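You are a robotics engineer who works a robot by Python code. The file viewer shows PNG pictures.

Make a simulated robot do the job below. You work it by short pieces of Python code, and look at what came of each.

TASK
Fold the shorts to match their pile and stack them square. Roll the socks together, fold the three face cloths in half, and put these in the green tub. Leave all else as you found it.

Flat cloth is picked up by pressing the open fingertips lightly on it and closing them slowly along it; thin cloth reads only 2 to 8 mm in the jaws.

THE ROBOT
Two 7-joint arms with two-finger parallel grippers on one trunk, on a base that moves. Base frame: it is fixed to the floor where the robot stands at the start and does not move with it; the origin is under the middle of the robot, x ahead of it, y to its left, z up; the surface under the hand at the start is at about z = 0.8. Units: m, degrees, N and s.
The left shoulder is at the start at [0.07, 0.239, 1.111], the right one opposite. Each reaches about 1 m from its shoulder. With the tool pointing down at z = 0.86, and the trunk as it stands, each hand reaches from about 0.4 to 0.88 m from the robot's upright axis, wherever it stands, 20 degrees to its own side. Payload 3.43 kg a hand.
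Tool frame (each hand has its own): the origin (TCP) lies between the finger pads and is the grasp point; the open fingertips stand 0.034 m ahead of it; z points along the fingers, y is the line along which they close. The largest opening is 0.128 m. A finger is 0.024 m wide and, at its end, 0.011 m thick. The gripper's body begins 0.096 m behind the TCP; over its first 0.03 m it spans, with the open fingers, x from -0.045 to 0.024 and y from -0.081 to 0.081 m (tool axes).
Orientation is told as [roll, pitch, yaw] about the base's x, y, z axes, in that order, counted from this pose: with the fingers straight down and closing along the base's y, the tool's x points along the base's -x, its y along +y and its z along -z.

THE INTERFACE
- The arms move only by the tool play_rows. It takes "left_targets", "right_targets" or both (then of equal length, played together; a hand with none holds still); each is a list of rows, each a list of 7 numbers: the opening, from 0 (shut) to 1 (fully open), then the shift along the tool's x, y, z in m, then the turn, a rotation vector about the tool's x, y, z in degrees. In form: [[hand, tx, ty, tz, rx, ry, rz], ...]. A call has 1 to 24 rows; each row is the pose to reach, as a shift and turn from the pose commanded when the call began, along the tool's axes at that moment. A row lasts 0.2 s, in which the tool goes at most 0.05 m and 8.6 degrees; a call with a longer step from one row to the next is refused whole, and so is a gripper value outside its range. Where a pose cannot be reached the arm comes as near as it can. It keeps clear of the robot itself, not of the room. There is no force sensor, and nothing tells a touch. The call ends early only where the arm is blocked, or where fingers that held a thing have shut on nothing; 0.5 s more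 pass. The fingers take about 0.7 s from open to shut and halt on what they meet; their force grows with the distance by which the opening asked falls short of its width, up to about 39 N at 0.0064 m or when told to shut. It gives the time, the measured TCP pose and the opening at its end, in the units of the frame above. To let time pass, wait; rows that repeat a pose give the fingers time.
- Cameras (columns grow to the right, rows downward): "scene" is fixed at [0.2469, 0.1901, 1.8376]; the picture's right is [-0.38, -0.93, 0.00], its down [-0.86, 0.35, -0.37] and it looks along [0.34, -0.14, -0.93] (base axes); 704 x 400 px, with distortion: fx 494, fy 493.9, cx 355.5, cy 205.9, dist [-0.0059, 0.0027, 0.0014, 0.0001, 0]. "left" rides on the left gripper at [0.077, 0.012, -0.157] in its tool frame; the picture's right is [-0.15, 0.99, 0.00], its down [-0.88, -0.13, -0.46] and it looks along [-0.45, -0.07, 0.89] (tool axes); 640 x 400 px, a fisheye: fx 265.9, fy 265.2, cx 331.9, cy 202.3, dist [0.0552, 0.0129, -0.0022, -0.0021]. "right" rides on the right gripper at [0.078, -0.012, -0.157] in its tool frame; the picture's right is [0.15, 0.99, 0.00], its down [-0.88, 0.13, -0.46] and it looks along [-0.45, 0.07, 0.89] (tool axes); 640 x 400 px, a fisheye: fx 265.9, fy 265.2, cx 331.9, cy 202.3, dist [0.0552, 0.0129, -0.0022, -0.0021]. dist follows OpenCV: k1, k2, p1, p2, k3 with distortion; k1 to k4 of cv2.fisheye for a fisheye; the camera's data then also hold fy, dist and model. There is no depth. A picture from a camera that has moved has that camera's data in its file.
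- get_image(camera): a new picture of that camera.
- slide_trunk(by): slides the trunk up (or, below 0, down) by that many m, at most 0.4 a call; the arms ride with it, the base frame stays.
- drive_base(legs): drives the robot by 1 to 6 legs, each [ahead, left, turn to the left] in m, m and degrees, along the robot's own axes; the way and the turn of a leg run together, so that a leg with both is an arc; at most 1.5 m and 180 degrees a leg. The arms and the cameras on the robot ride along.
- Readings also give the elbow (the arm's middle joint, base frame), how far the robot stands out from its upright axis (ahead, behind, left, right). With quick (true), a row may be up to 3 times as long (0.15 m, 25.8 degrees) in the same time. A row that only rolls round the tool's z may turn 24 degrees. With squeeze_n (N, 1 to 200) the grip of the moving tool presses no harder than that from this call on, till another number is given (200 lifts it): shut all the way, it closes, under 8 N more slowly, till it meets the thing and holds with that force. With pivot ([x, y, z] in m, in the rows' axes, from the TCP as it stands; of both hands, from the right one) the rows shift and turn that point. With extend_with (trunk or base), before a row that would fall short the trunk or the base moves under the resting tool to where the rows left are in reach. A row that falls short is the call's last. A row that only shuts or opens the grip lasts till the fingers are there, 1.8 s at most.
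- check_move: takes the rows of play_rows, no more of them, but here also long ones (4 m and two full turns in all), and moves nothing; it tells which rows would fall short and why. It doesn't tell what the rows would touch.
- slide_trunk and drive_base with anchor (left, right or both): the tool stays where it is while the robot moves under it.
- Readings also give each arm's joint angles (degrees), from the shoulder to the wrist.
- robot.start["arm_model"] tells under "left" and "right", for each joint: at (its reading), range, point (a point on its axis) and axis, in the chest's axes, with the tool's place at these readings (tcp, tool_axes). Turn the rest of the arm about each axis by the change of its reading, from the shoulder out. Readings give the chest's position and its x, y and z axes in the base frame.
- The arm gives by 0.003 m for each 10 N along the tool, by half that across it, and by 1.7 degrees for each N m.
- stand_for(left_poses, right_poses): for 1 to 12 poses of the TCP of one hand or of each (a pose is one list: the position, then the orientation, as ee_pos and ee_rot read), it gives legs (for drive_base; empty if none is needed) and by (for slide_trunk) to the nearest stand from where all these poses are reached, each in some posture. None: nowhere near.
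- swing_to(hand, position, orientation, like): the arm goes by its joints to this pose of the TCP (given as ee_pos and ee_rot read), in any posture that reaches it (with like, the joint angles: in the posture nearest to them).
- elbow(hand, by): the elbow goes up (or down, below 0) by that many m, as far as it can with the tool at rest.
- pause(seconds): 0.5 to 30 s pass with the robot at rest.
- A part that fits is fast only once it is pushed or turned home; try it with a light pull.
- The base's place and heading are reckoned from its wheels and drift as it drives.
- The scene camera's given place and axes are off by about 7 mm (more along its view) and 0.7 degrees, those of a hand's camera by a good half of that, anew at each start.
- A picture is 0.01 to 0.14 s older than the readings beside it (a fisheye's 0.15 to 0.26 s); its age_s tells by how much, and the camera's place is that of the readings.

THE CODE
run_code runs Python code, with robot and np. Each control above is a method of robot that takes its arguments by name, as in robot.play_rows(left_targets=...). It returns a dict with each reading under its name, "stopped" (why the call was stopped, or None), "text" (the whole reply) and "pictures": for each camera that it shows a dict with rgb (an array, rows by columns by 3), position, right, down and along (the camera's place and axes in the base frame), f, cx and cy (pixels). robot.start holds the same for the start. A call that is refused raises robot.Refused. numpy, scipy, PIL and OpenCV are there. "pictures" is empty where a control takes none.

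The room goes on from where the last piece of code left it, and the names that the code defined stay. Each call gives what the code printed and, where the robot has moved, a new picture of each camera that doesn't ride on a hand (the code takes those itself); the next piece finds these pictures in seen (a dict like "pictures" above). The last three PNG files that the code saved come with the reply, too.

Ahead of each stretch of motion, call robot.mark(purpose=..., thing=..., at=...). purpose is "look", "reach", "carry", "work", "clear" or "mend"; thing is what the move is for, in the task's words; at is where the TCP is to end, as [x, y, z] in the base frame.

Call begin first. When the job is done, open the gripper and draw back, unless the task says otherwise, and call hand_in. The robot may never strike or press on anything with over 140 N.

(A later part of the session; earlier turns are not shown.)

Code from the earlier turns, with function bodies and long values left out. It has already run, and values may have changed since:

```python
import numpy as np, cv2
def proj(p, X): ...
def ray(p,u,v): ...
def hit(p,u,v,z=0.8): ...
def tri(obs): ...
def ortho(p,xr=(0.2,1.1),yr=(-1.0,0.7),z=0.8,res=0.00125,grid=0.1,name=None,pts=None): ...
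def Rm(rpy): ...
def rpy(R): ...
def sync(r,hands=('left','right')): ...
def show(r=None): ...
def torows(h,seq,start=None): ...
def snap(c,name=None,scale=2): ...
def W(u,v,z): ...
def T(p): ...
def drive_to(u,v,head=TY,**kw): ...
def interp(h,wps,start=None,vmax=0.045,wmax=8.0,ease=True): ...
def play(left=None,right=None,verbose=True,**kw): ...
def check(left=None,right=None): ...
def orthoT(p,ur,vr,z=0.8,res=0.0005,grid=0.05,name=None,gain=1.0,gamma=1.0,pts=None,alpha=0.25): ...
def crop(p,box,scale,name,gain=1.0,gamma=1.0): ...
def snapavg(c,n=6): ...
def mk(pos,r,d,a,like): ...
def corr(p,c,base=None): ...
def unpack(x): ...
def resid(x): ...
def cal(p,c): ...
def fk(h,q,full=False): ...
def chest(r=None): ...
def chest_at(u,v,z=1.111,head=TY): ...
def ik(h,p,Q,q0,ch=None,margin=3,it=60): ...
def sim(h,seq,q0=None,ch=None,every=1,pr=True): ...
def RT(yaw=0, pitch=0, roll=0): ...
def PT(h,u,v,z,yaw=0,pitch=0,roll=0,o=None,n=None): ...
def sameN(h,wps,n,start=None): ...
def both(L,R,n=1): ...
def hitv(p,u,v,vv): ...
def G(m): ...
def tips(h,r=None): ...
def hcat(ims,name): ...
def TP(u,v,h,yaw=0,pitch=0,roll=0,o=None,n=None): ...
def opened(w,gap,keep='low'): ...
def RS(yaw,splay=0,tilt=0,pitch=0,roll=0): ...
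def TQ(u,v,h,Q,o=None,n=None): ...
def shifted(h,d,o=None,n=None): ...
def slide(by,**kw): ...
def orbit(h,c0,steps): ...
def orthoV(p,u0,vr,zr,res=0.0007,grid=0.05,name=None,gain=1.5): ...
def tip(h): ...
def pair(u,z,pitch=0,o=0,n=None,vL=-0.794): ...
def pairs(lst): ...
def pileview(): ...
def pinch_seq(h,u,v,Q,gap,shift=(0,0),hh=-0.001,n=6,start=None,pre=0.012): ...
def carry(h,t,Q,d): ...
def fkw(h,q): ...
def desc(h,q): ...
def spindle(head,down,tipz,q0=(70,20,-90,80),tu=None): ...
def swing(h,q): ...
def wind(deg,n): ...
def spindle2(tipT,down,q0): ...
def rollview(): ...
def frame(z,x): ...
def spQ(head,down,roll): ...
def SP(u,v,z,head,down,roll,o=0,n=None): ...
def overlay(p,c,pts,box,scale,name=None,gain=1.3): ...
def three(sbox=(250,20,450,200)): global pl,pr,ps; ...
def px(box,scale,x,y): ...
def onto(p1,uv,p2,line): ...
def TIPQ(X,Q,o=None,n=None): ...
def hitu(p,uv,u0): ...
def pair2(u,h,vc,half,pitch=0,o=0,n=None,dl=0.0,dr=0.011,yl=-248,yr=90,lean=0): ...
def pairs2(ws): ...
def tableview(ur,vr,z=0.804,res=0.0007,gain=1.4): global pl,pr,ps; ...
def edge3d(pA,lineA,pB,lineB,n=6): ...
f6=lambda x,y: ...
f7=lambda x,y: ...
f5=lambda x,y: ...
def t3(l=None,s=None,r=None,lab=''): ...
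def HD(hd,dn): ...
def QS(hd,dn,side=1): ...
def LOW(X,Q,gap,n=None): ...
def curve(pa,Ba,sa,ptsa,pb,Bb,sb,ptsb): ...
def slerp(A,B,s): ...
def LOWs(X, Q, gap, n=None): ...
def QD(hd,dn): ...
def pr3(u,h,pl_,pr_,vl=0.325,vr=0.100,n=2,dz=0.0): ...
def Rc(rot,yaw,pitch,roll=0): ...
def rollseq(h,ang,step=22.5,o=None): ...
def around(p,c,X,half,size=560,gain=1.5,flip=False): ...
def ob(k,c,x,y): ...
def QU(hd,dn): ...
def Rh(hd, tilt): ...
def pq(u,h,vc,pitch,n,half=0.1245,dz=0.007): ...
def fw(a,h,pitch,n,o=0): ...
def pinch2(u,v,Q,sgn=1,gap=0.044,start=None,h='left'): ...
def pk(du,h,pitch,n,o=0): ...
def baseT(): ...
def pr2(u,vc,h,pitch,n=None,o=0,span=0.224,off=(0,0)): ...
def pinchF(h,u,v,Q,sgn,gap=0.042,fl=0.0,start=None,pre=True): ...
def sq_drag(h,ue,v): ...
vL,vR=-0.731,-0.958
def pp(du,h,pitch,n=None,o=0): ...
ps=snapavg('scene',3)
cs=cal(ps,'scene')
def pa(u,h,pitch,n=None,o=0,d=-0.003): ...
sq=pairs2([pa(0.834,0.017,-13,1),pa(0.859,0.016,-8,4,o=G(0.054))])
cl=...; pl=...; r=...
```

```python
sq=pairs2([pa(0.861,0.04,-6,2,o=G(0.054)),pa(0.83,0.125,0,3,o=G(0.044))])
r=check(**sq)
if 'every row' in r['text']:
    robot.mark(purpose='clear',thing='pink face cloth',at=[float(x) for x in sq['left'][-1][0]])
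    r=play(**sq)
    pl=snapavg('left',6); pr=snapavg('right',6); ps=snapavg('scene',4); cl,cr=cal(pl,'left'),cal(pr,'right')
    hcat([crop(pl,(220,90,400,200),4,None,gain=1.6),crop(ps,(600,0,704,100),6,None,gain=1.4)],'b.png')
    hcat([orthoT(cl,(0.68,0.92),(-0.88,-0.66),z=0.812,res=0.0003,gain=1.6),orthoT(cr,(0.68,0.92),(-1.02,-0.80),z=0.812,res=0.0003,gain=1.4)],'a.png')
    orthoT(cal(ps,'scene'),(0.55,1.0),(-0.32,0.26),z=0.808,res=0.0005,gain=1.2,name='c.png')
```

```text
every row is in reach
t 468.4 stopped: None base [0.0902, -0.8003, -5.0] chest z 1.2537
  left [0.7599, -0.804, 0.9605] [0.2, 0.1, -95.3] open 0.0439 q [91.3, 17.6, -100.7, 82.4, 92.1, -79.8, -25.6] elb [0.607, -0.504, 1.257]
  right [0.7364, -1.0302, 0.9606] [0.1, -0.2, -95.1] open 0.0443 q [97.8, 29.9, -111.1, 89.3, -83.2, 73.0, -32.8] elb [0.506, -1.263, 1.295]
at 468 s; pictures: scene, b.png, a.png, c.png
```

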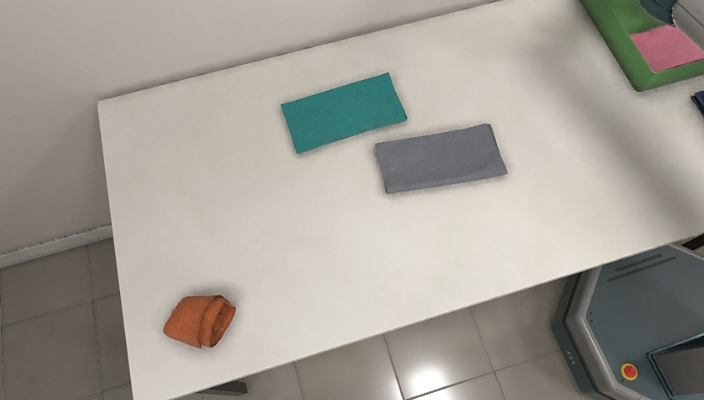

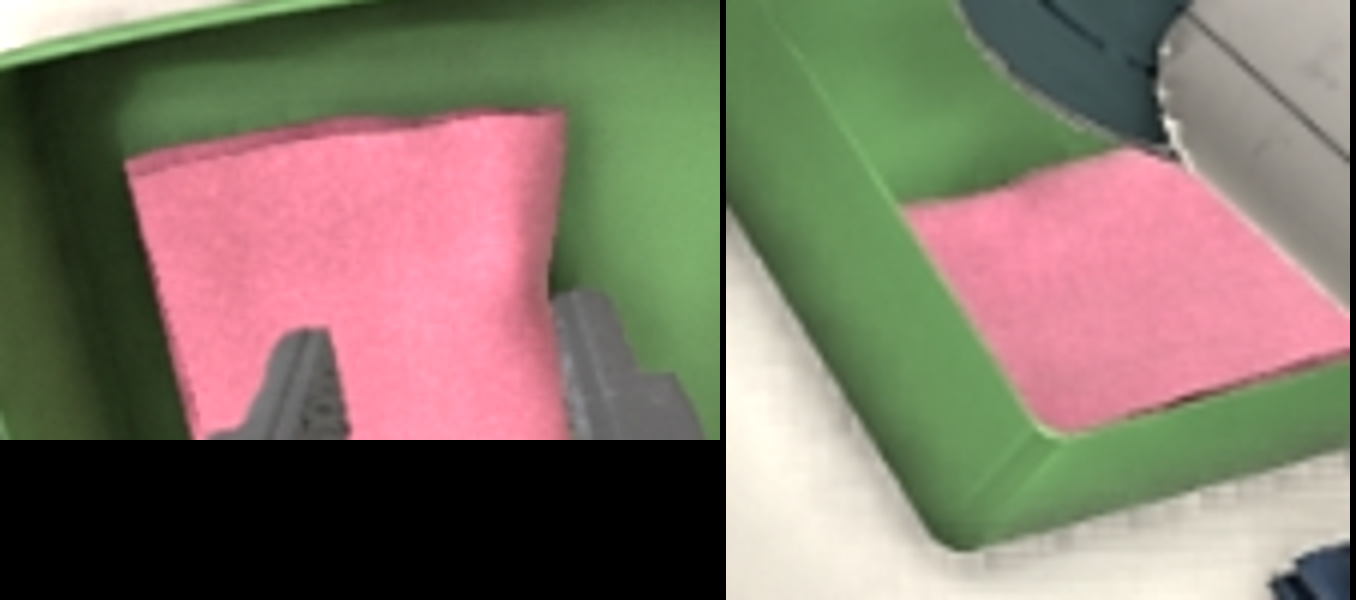

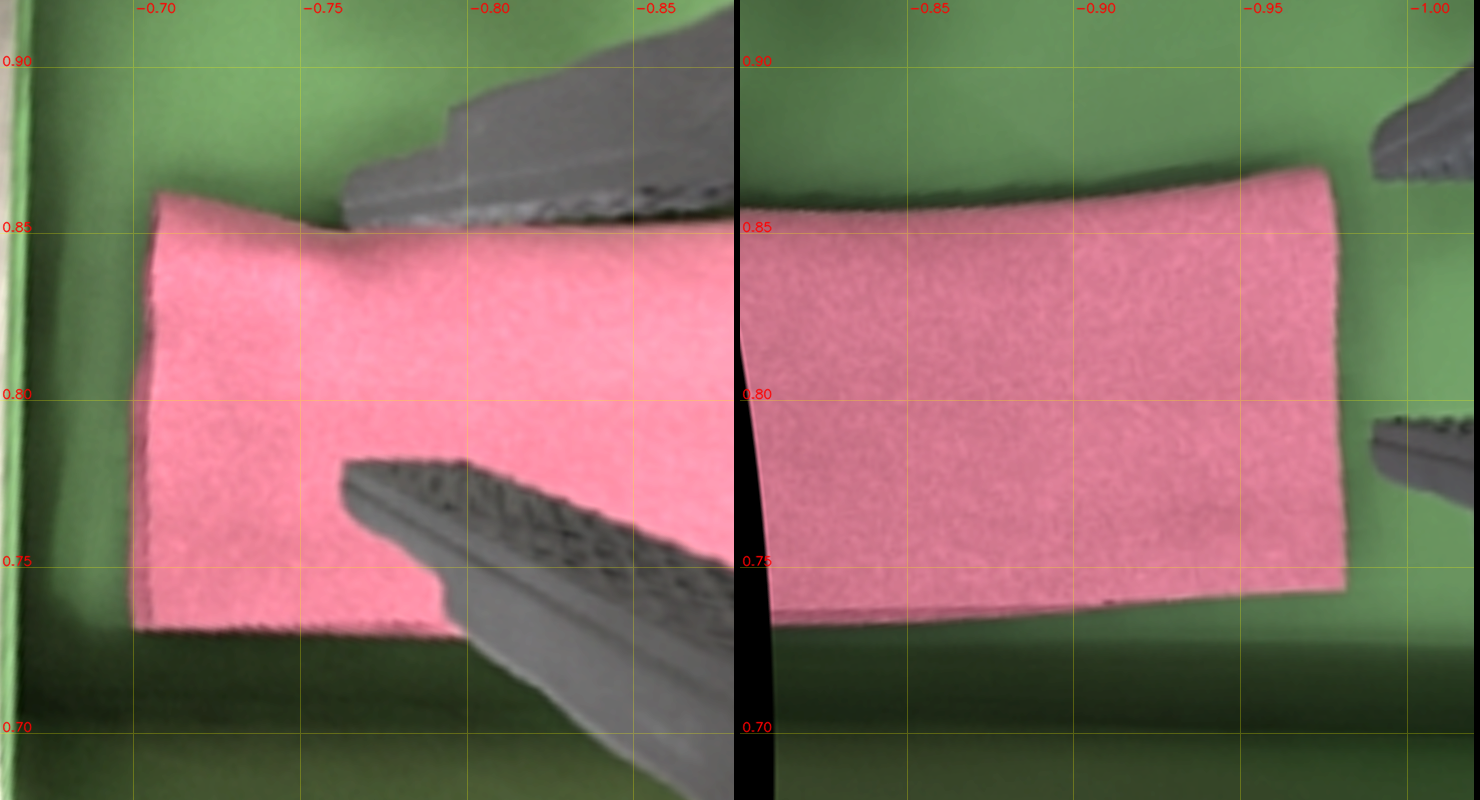

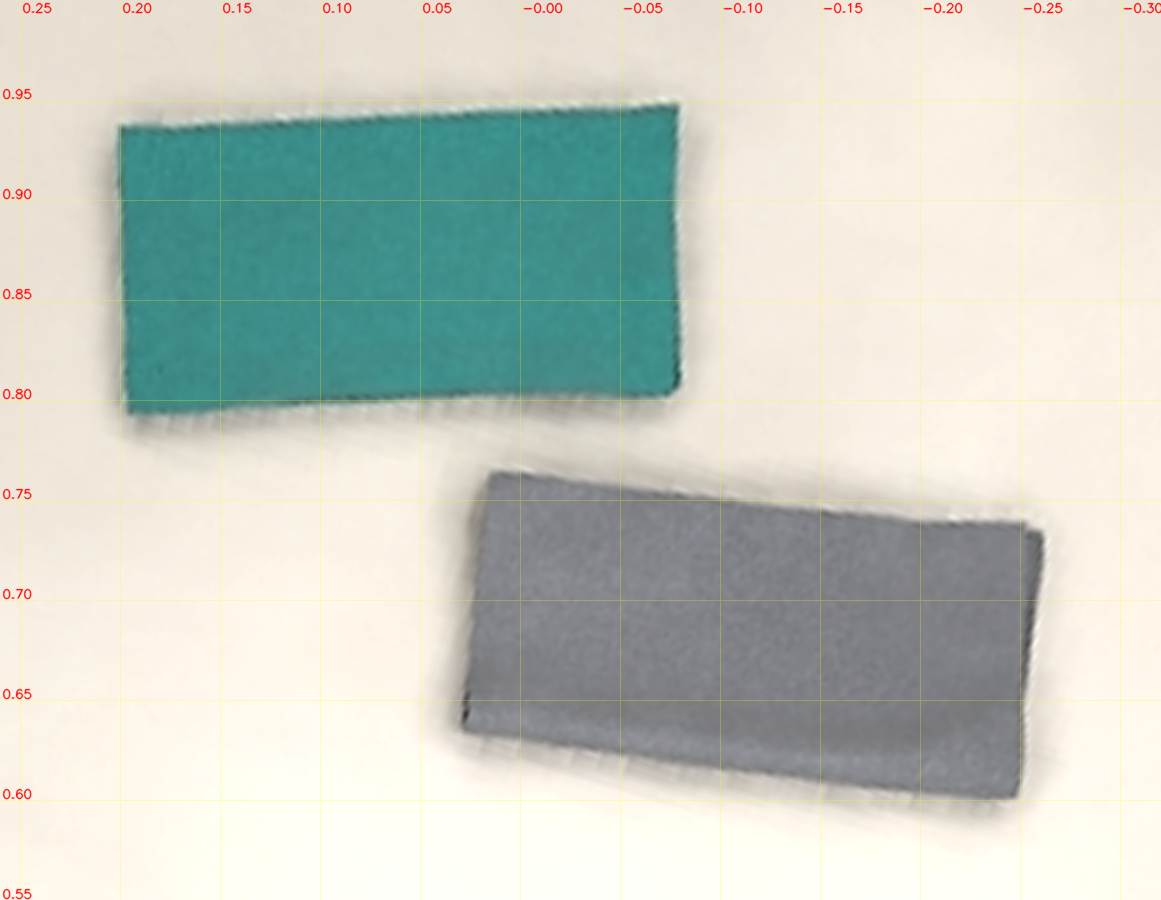

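```python
cs=cal(ps,'scene')
hcat([orthoT(cs,(0.68,0.92),(-0.92,-0.66),z=0.812,res=0.0004,gain=1.3),orthoT(cl,(0.68,0.92),(-0.92,-0.66),z=0.812,res=0.0004,gain=1.5)],'a.png')
print(T(cs['position']),T(cl['position']),T(cr['position']))
# plane sweep between the two hand cameras
from scipy.ndimage import gaussian_filter as gf
def sweep(c1,c2,ur,vr,zs,res=0.0007,sg=(3,14),du=0,dv=0):
    sc=[]
    for z in zs:
        a=orthoT(c1,ur,vr,z=z,res=res,grid=0).astype(float)[...,:].sum(2); b=orthoT(c2,(ur[0]+du,ur[1]+du),(vr[0]+dv,vr[1]+dv),z=z,res=res,grid=0).astype(float).sum(2)
        n0=min(a.shape[0],b.shape[0]); n1=min(a.shape[1],b.shape[1]); a=a[:n0,:n1]; b=b[:n0,:n1]
        a=gf(a,1)-gf(a,4); b=gf(b,1)-gf(b,4); a=np.clip(a,-8,8); b=np.clip(b,-8,8)
        sc.append(gf(a*b,sg)/np.sqrt(gf(a*a,sg)*gf(b*b,sg)+1e-6))
    return np.array(sc)
zs=np.arange(0.795,0.845,0.001)
best=None
for du in np.arange(-0.006,0.0061,0.001):
    s=sweep(cl,cr,(0.79,0.85),(-0.87,-0.815),zs,sg=(4,25),du=du); m=s[:,:,s.shape[2]//2].max(0).mean()
    if best is None or m>best[0]: best=(m,du,s)
m,du,s=best; print(m,du)
col=s[:,:,s.shape[2]//2]
for i in range(0,col.shape[1],6): print(round(0.85-i*0.0007,3),zs[col[:,i].argmax()].round(3),col[:,i].max().round(2))
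```

```text
[0.22798247 0.21227016 1.82343216] [ 0.83916375 -0.65365191  1.12117485] [ 0.81548611 -0.88258948  1.11411275]
0.738033378902999 0.004
0.85 0.823 0.94
0.846 0.824 0.86
0.842 0.826 0.79
0.837 0.827 0.81
0.833 0.827 0.83
0.829 0.827 0.81
0.825 0.826 0.78
0.821 0.825 0.62
0.816 0.821 0.47
0.812 0.819 0.61
0.808 0.817 0.64
0.804 0.815 0.65
0.8 0.813 0.76
0.795 0.812 0.78
0.791 0.812 0.83
at 468 s; pictures: a.png
```

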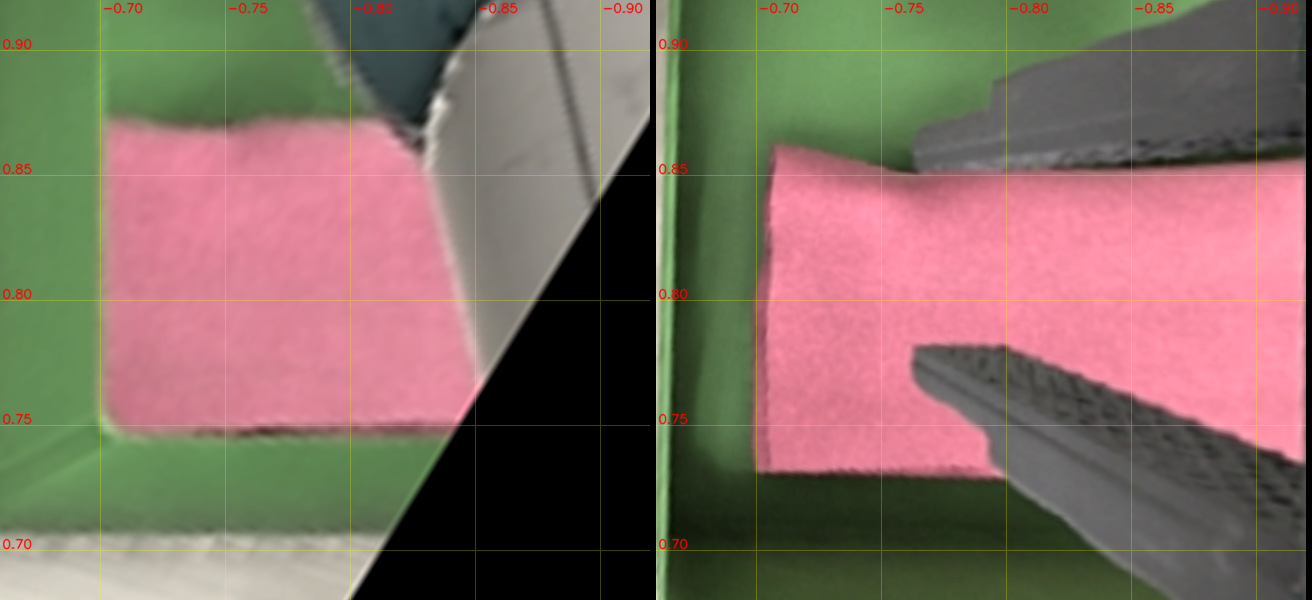

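```python
Qg=Rc(-7,-90,4); g=0.042
eL=np.array([0.629,0.001]); eR=np.array([0.602,-0.222]); ng=np.array([np.cos(np.radians(-7)),np.sin(np.radians(-7))])
cL=eL+ng*(g/2-0.003); cR=eR+ng*(g/2-0.003)
robot.mark(purpose='reach',thing='grey face cloth',at=[float(x) for x in TQ(*cL,0.05,Qg)[0]])
r=drive_to(0.04,-0.05)
sq=both([TQ(*cL,0.05,Qg,G(g))],[TQ(*cR,0.05,Qg,G(g))],4)
r=check(**sq)
if 'every row' in r['text']:
    r=play(**sq)
    pl=snapavg('left',4); pr=snapavg('right',4); cl,cr=cal(pl,'left'),cal(pr,'right')
    hcat([orthoT(cl,(0.56,0.80),(-0.12,0.06),z=0.81,res=0.0003,gain=1.4,pts=[eL]),orthoT(cr,(0.56,0.80),(-0.30,-0.12),z=0.81,res=0.0003,gain=1.4,pts=[eR])],'a.png')
```

```text
every row is in reach
t 474.1 stopped: None base [0.0407, -0.0511, -5.8] chest z 1.2547
  left [0.6412, -0.0589, 0.8856] [4.1, 0.0, -102.2] open 0.0407 q [86.4, 21.1, -105.5, 97.8, 79.8, -72.6, -17.2] elb [0.552, 0.263, 1.221]
  right [0.5948, -0.2778, 0.8862] [3.8, -0.2, -102.3] open 0.041 q [93.3, 33.8, -115.9, 108.0, -99.5, 66.0, -7.0] elb [0.434, -0.547, 1.262]
at 474 s; pictures: scene, a.png
```

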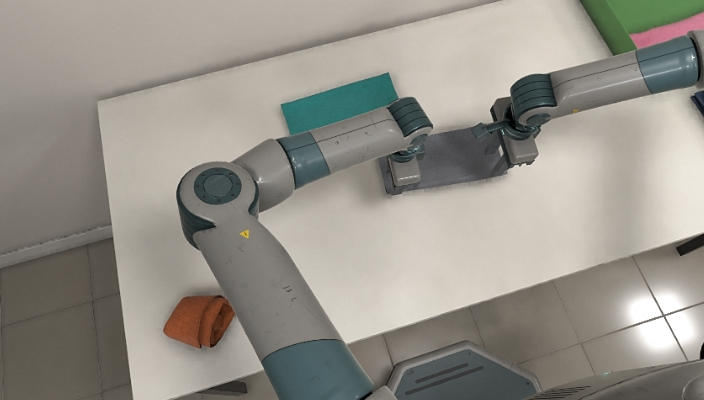

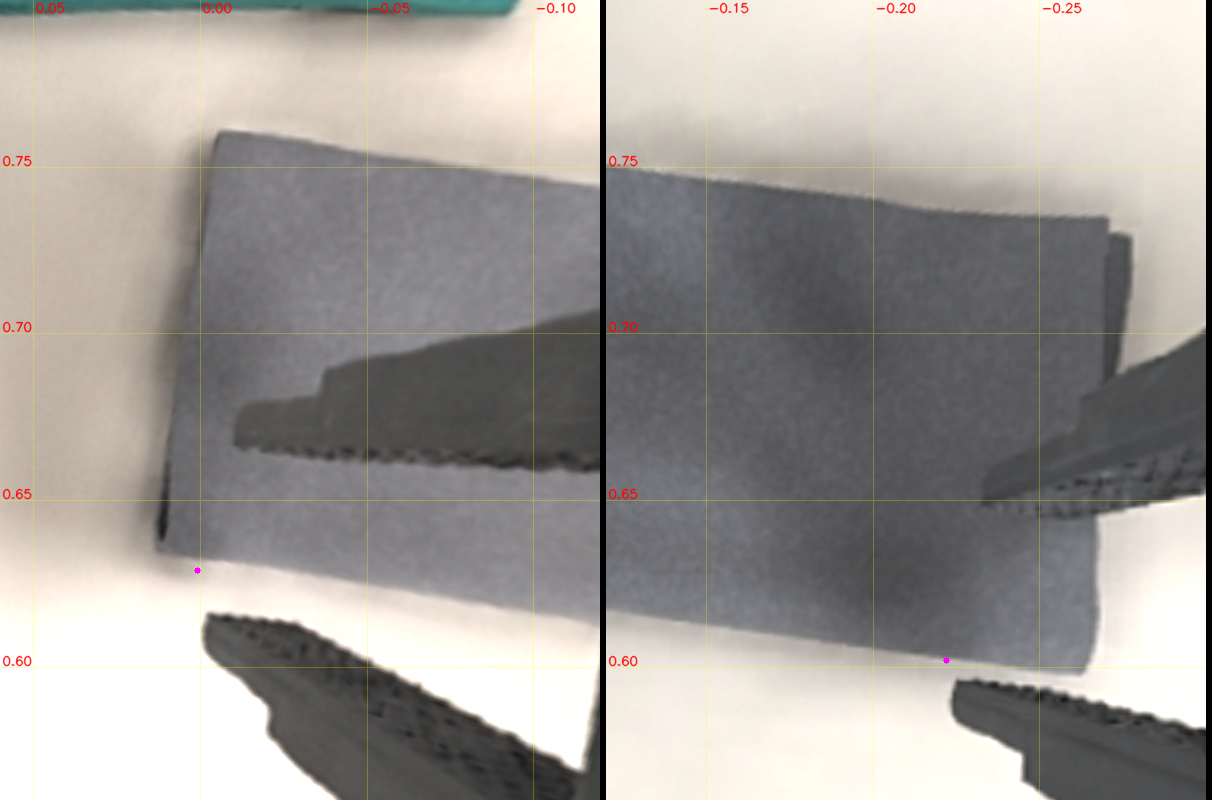

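```python
g=0.040; Qg=Rc(-7.4,-90,4)
eL=np.array([0.6325,-0.014]); eR=np.array([0.603,-0.238])
cL=eL+ng*(g/2-0.003); cR=eR+ng*(g/2-0.003)
def gp(d,h,Q,o,n): return TQ(*(cL+ng*d),h,Q,o,n),TQ(*(cR+ng*d),h,Q,o,n)
sq=pairs2([gp(0,0.02,Qg,G(g),2),gp(0,0.0008,Qg,G(g),2),gp(0,0.0008,Qg,G(g),1),gp(0.010,0.0015,Qg,0,6),gp(0.010,0.0015,Qg,0,1)])
robot.mark(purpose='reach',thing='grey face cloth',at=[float(x) for x in sq['left'][-1][0]])
r=play(**sq)
pl=snap('left'); pr=snap('right')
hcat([crop(pl,(220,90,460,240),3,None,gain=1.6),crop(pr,(220,90,460,240),3,None,gain=1.8)],'a.png')
if not r['bad'] and min(r['left_opening'],r['right_opening'])>0.0035:
    sq=pairs2([gp(0.03,0.05,Qg,0,3),gp(0.07,0.10,Rc(-7.4,-90,5),0,2),gp(0.09,0.135,Rc(-7.4,-90,6),0,2)])
    robot.mark(purpose='carry',thing='grey face cloth',at=[float(x) for x in sq['left'][-1][0]])
    r=play(**sq)
    pl=snap('left'); pr=snap('right')
    hcat([crop(pl,(260,90,400,200),6,None,gain=1.6),crop(pr,(220,40,460,240),3,None,gain=1.8)],'b.png')
```

```text
t 476.7 stopped: None base [0.0406, -0.0511, -5.8] chest z 1.2551
  left [0.6518, -0.0765, 0.8394] [4.2, 0.0, -102.7] open 0.0094 q [82.3, 17.5, -106.7, 90.8, 77.6, -69.7, -19.9] elb [0.552, 0.237, 1.19]
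  right [0.6024, -0.2952, 0.841] [4.1, -0.2, -102.7] open 0.0079 q [89.5, 33.9, -118.0, 103.6, -102.4, 62.2, -9.1] elb [0.432, -0.548, 1.237]
t 478.6 stopped: None base [0.0407, -0.0511, -5.8] chest z 1.2522
  left [0.7295, -0.0924, 0.9708] [6.1, -0.1, -102.8] open 0.0094 q [92.0, 15.2, -100.2, 80.9, 88.0, -77.3, -30.9] elb [0.559, 0.218, 1.261]
  right [0.6796, -0.3124, 0.9712] [6.0, -0.2, -102.6] open 0.0061 q [100.2, 33.5, -112.6, 95.4, -89.0, 70.3, -21.9] elb [0.432, -0.545, 1.307]
at 479 s; pictures: scene, a.png, b.png
```

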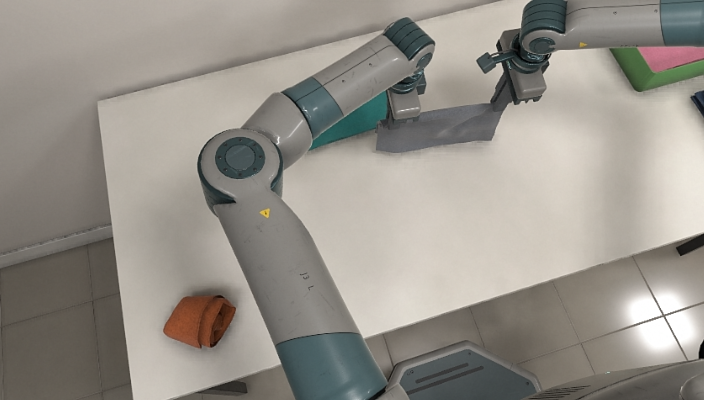

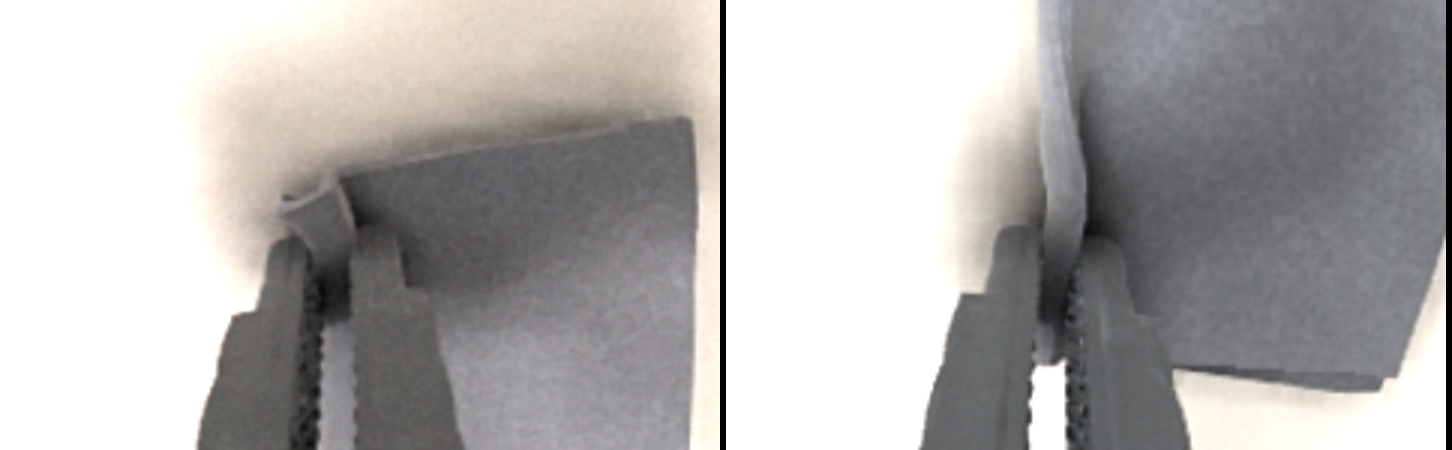

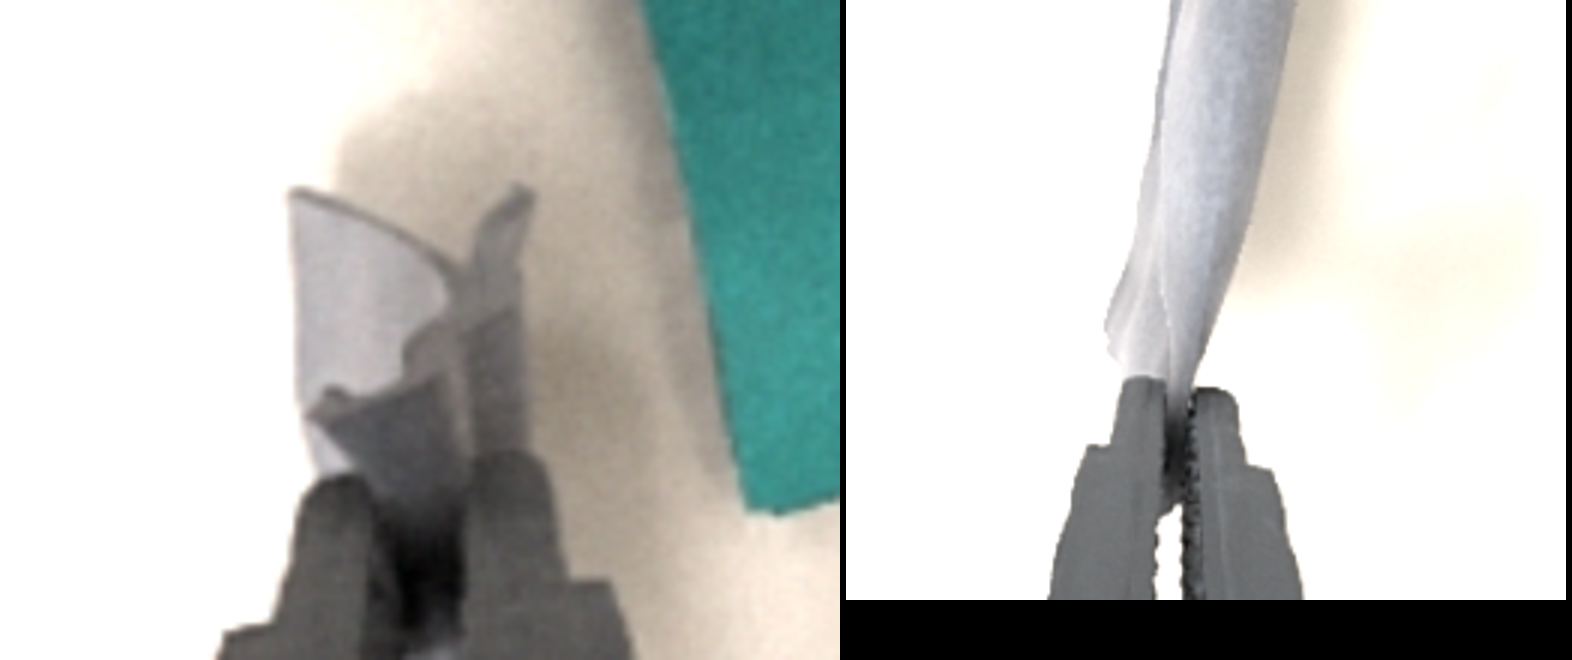

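```python
import time as _t
pl=snapavg('left',3); pr=snapavg('right',3); ps=snapavg('scene',4)
crop(ps,(360,70,530,170),8,'c.png',gain=1.2)
hcat([crop(pl,(260,90,400,200),6,None,gain=1.3),crop(pr,(250,0,420,240),3,None,gain=1.1)],'b.png')
r=robot.get_image(camera='right'); print(r.get('right_opening'),r.get('left_opening'),r.get('time_s'))
```

```text
None None None
at 480 s; pictures: c.png, b.png
```

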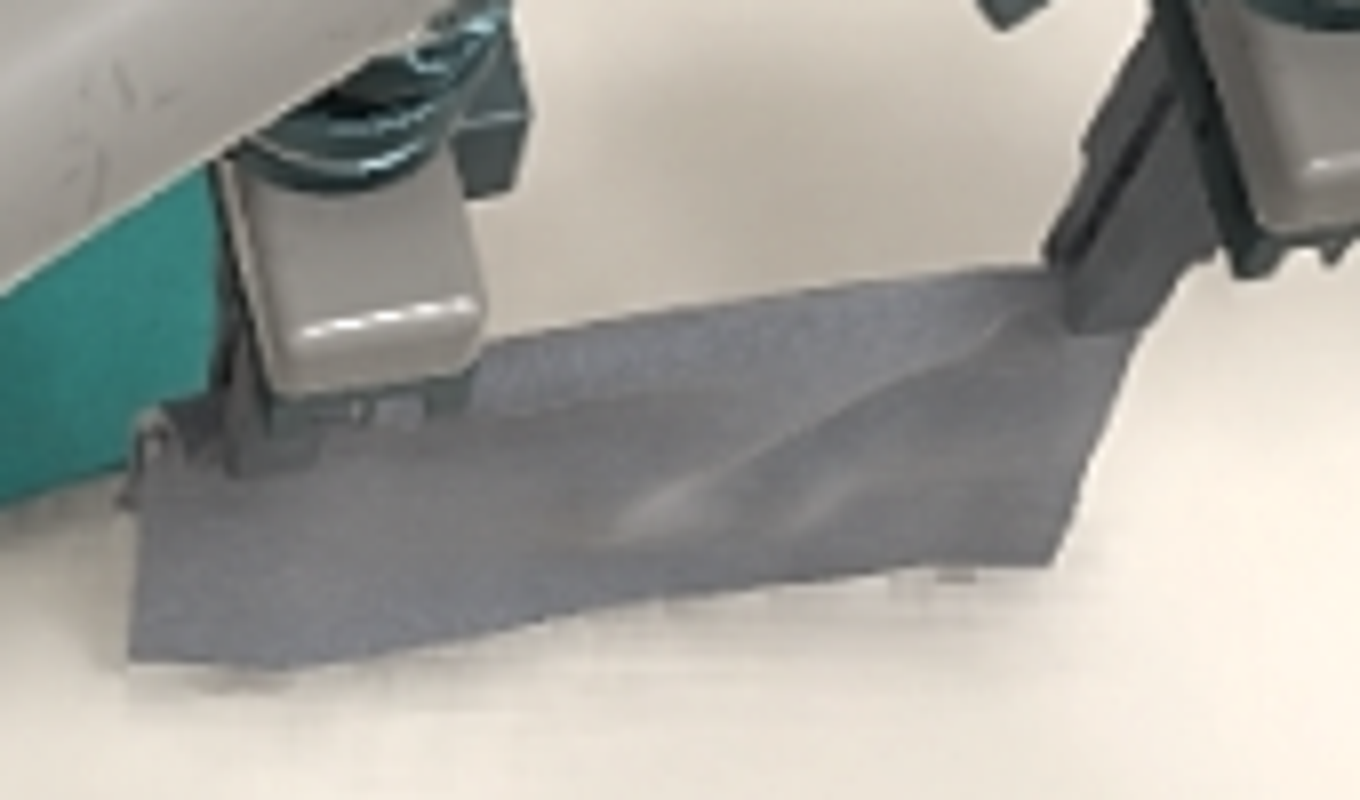

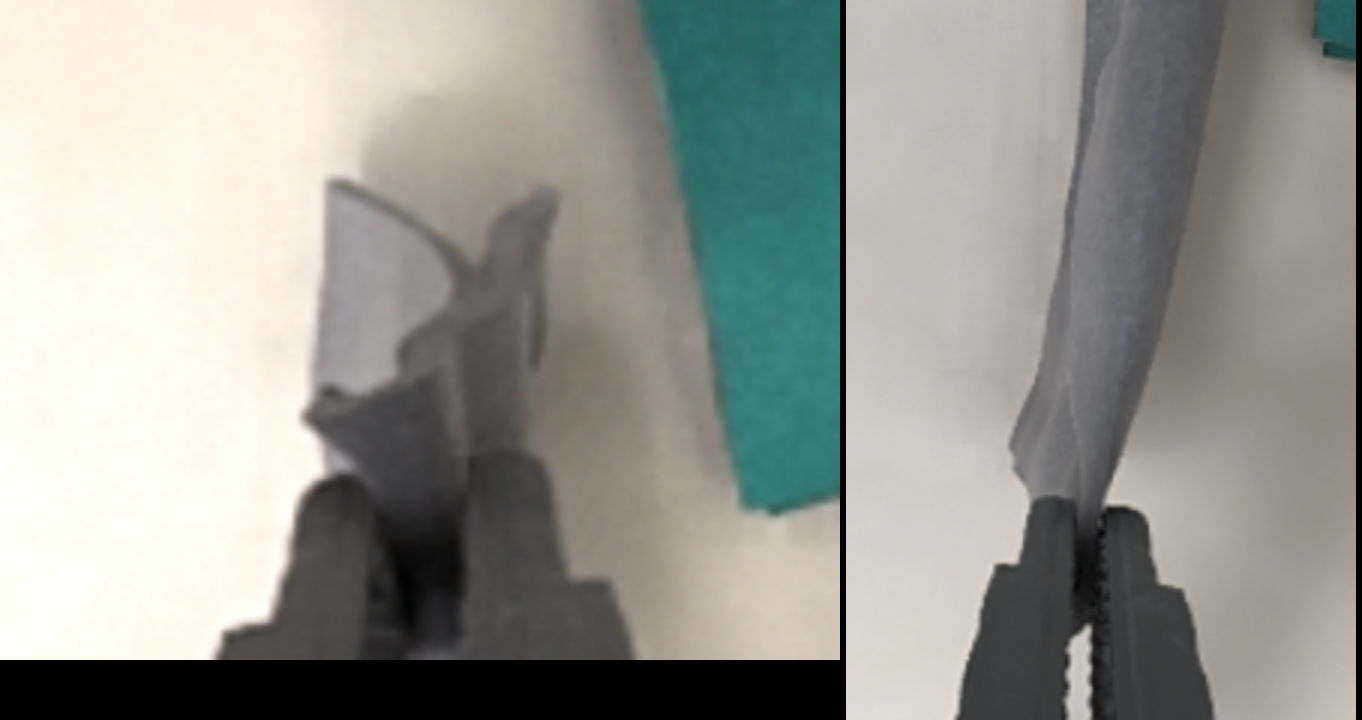

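```python
cs=cal(ps,'scene'); cl,cr=cal(pl,'left'),cal(pr,'right')
dS=np.array([-0.002,-0.016,0])  # scene frame -> present wheel frame
cs2=dict(cs); cs2['position']=cs['position']+W(*dS)
tL,tR=T(tip('left')),T(tip('right')); print(tL,tR)
X=tri([(cl,315.8,120.3),(cs2,376.2,152.5)]); print('near L',T(X[0]),X[1])
X=tri([(cl,351.5,121.3),(cs2,374.7,132.8)]); print('far L',T(X[0]),X[1])
for nm,(x,y) in(('L',(376.2,152.5)),('mid',(440,144.6)),('R2',(478,140.8)),('R',(491.9,140.6))):
    print(nm,[T(hit(cs2,x,y,z)).round(3).tolist() for z in(0.80,0.82,0.84,0.86)])
for nm,(x,y) in(('Rbulge',(250+(1010-846)/3,445/3)),('Redge',(250+(1085-846)/3,20/3))):
    print(nm,[T(hit(cr,x,y,z)).round(3).tolist() for z in(0.80,0.82,0.84,0.86,0.9)])
crop(pr,(270,60,390,230),6,'right.png',gain=1.3); crop(ps,(440,85,520,160),12,'c.png',gain=1.5)
```

```text
[ 0.73870244 -0.02704002  0.937     ] [ 0.70920244 -0.25104002  0.937     ]
near L [0.73495852 0.00258565 0.8145916 ] [0.0017043283376622766, 0.0017043283376624]
far L [ 0.77233925 -0.00565573  0.83909538] [0.0022008269445599267, 0.002200826944559965]
L [[0.742, 0.002, 0.8], [0.732, 0.005, 0.82], [0.722, 0.009, 0.84], [0.712, 0.013, 0.86]]
mid [[0.718, -0.148, 0.8], [0.708, -0.141, 0.82], [0.698, -0.135, 0.84], [0.689, -0.128, 0.86]]
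R2 [[0.7, -0.237, 0.8], [0.691, -0.228, 0.82], [0.682, -0.22, 0.84], [0.673, -0.212, 0.86]]
R [[0.691, -0.268, 0.8], [0.682, -0.259, 0.82], [0.673, -0.25, 0.84], [0.664, -0.241, 0.86]]
Rbulge [[0.689, -0.265, 0.8], [0.689, -0.26, 0.82], [0.689, -0.254, 0.84], [0.689, -0.248, 0.86], [0.689, -0.236, 0.9]]
Redge [[0.718, -0.096, 0.8], [0.716, -0.101, 0.82], [0.714, -0.105, 0.84], [0.712, -0.11, 0.86], [0.708, -0.119, 0.9]]
at 480 s; pictures: right.png, c.png
```

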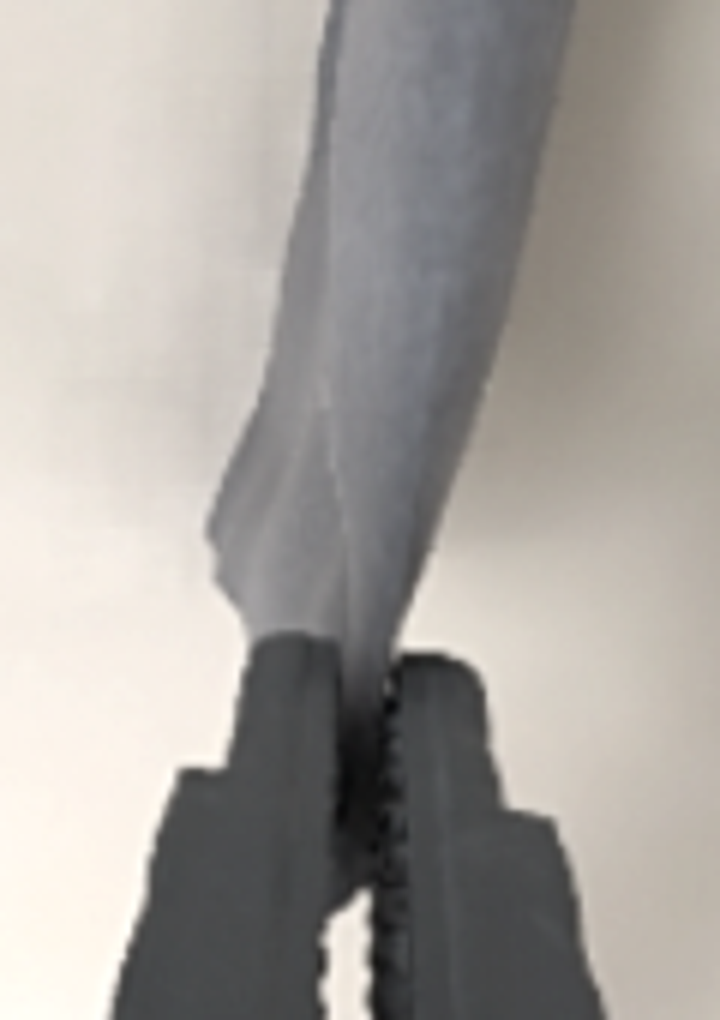

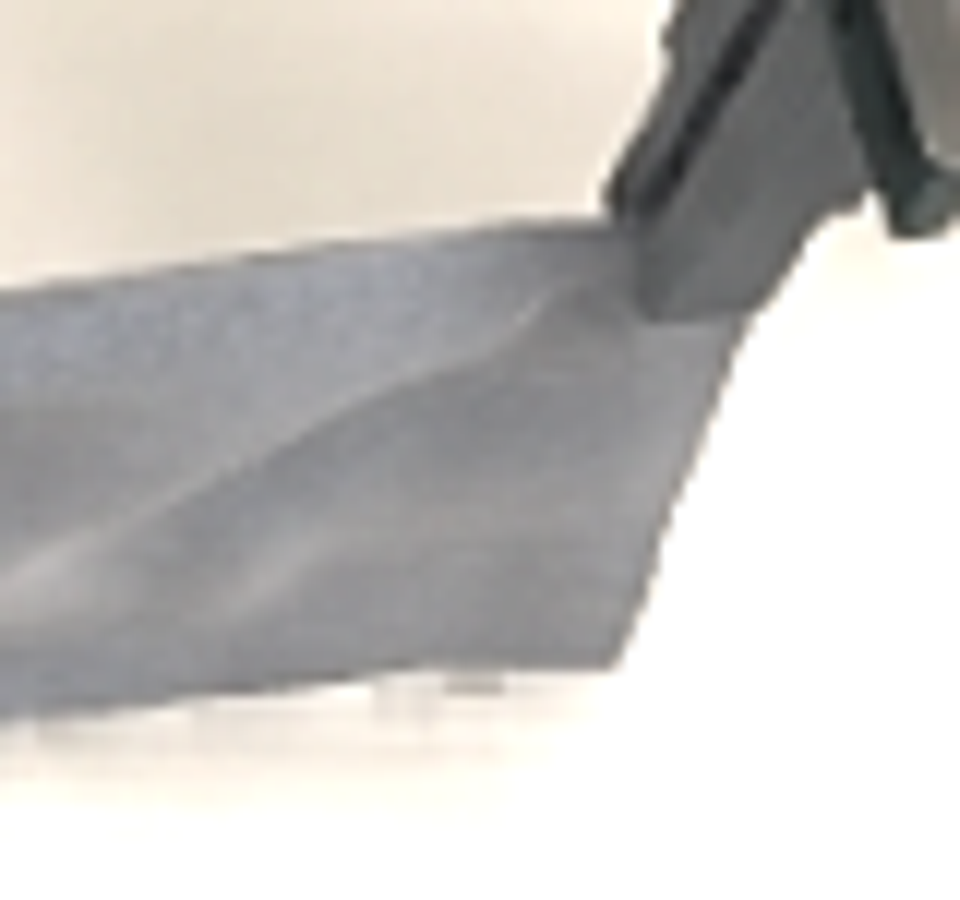

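```python
b,hd=baseT(); print(b,hd)
goal=np.array([0.165,-0.78]); off=b-goal
ws=[pr2(0.88,-0.838,0.24,10,n=6,span=0.2245,off=off)]
sq=pairs2(ws); r=check(**sq)
if 'every row' in r['text']:
    robot.mark(purpose='carry',thing='grey face cloth',at=[float(x) for x in pr2(0.88,-0.838,0.24,10)[0][0]])
    r=play(**sq)
    if not r['bad'] and r['right_opening']>0.0035:
        r=drive_to(*goal); show()
        pl=snapavg('left',3); pr=snapavg('right',3); cl,cr=cal(pl,'left'),cal(pr,'right')
        hcat([orthoT(c,(0.66,1.08),(-1.16,-0.62),z=0.805,res=0.0008,gain=1.5) for c in(cl,cr)],'a.png')
        hcat([crop(pl,(260,90,400,200),6,None,gain=1.3),crop(pr,(250,0,420,240),3,None,gain=1.3)],'b.png')
        for h in('left','right'): print(h,T(tip(h)))
```

```text
[ 0.04516382 -0.04720095] -5.8
every row is in reach
t 482.2 stopped: None base [0.0407, -0.0511, -5.8] chest z 1.2541
  left [0.7513, -0.0599, 1.0758] [9.9, -0.2, -95.3] open 0.0094 q [100.0, 19.0, -97.4, 82.5, 90.9, -82.5, -26.1] elb [0.55, 0.247, 1.323]
  right [0.7314, -0.2837, 1.0761] [10.0, -0.1, -95.2] open 0.0061 q [106.4, 28.5, -107.9, 87.1, -83.7, 75.5, -33.6] elb [0.443, -0.511, 1.356]
t 486.7 stopped: None base [0.0979, -0.7926, -5.0] chest z 1.2541
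  left [0.8094, -0.7945, 1.0754] [9.9, -0.1, -94.7] open 0.0094 q [100.0, 18.9, -97.4, 82.4, 90.9, -82.5, -26.2] elb [0.605, -0.49, 1.322]
  right [0.7912, -1.0184, 1.0754] [10.0, -0.1, -94.6] open 0.0061 q [106.4, 28.6, -107.9, 87.2, -83.8, 75.4, -33.5] elb [0.505, -1.249, 1.355]
left [ 0.88392229 -0.71787959  1.04190633]
right [ 0.88614828 -0.94249678  1.04191659]
at 487 s; pictures: scene, a.png, b.png
```

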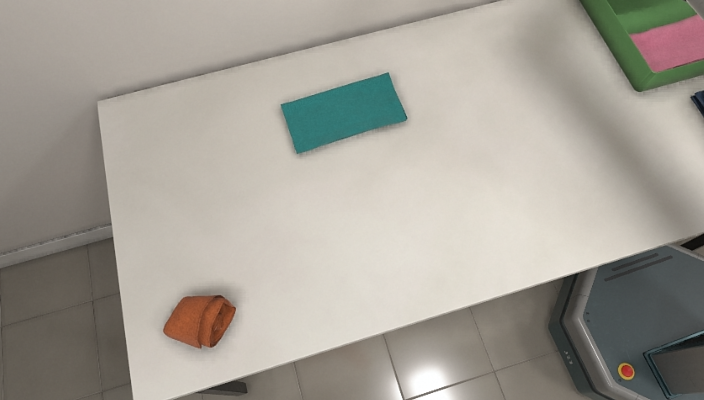

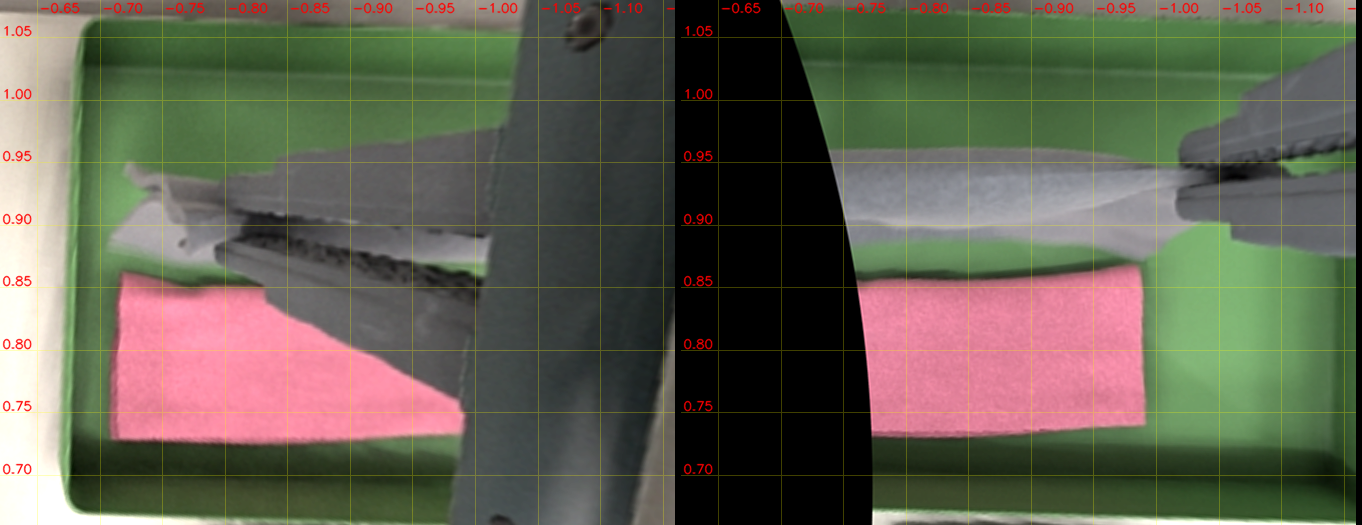

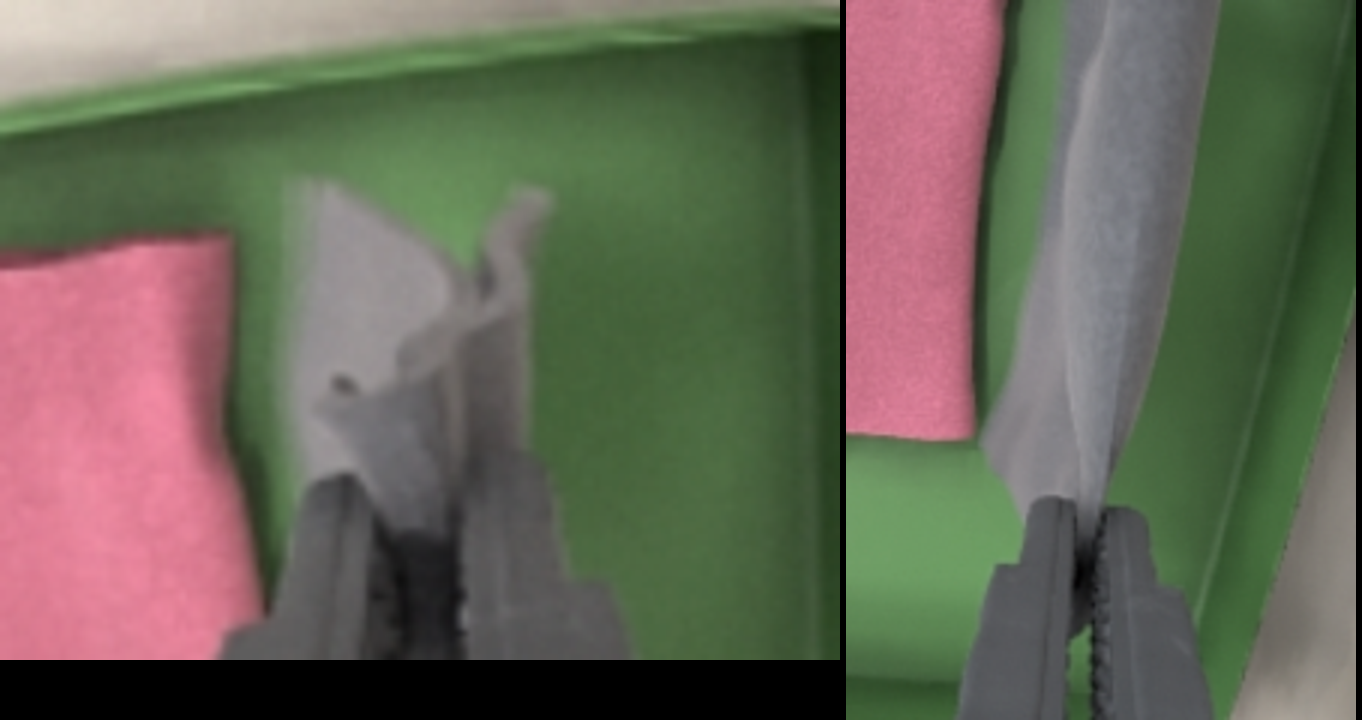

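```python
vc=-0.851
def pg(u,h,pitch,n=None,o=0,d=-0.004): return TP(u,vc+0.1122,h,-90,pitch,o=o,n=n),TP(u+d,vc-0.1122,h,-90,pitch,o=o,n=n)
sq=pairs2([pg(0.955,0.185,18,3),pg(0.982,0.15,24,2),pg(1.0,0.14,26,2),pg(0.985,0.124,26,1),pg(0.955,0.107,25,1),pg(0.935,0.095,24,1)])
r=check(**sq)
if 'every row' in r['text']:
    robot.mark(purpose='carry',thing='grey face cloth',at=[float(x) for x in sq['left'][-1][0]])
    r=play(**sq)
    pl=snapavg('left',3); pr=snapavg('right',3); cl,cr=cal(pl,'left'),cal(pr,'right')
    hcat([crop(pl,(260,90,440,220),5,None,gain=1.5),crop(pr,(250,0,470,240),3,None,gain=1.5)],'b.png')
    hcat([orthoT(cl,(0.83,1.05),(-0.86,-0.67),z=0.808,res=0.0003,gain=1.6),orthoT(cr,(0.83,1.05),(-1.03,-0.84),z=0.808,res=0.0003,gain=1.6)],'a.png')
```

```text
every row is in reach
t 491.1 stopped: None base [0.0979, -0.7927, -5.0] chest z 1.2501
  left [0.8503, -0.8192, 0.9285] [24.1, 0.0, -95.0] open 0.0094 q [89.7, 15.7, -106.1, 82.1, 67.5, -65.7, -15.2] elb [0.614, -0.513, 1.239]
  right [0.8262, -1.0421, 0.9286] [24.0, -0.1, -95.3] open 0.0047 q [95.3, 30.2, -114.9, 90.3, -109.9, 57.2, -20.1] elb [0.511, -1.262, 1.272]
at 491 s; pictures: scene, b.png, a.png
```

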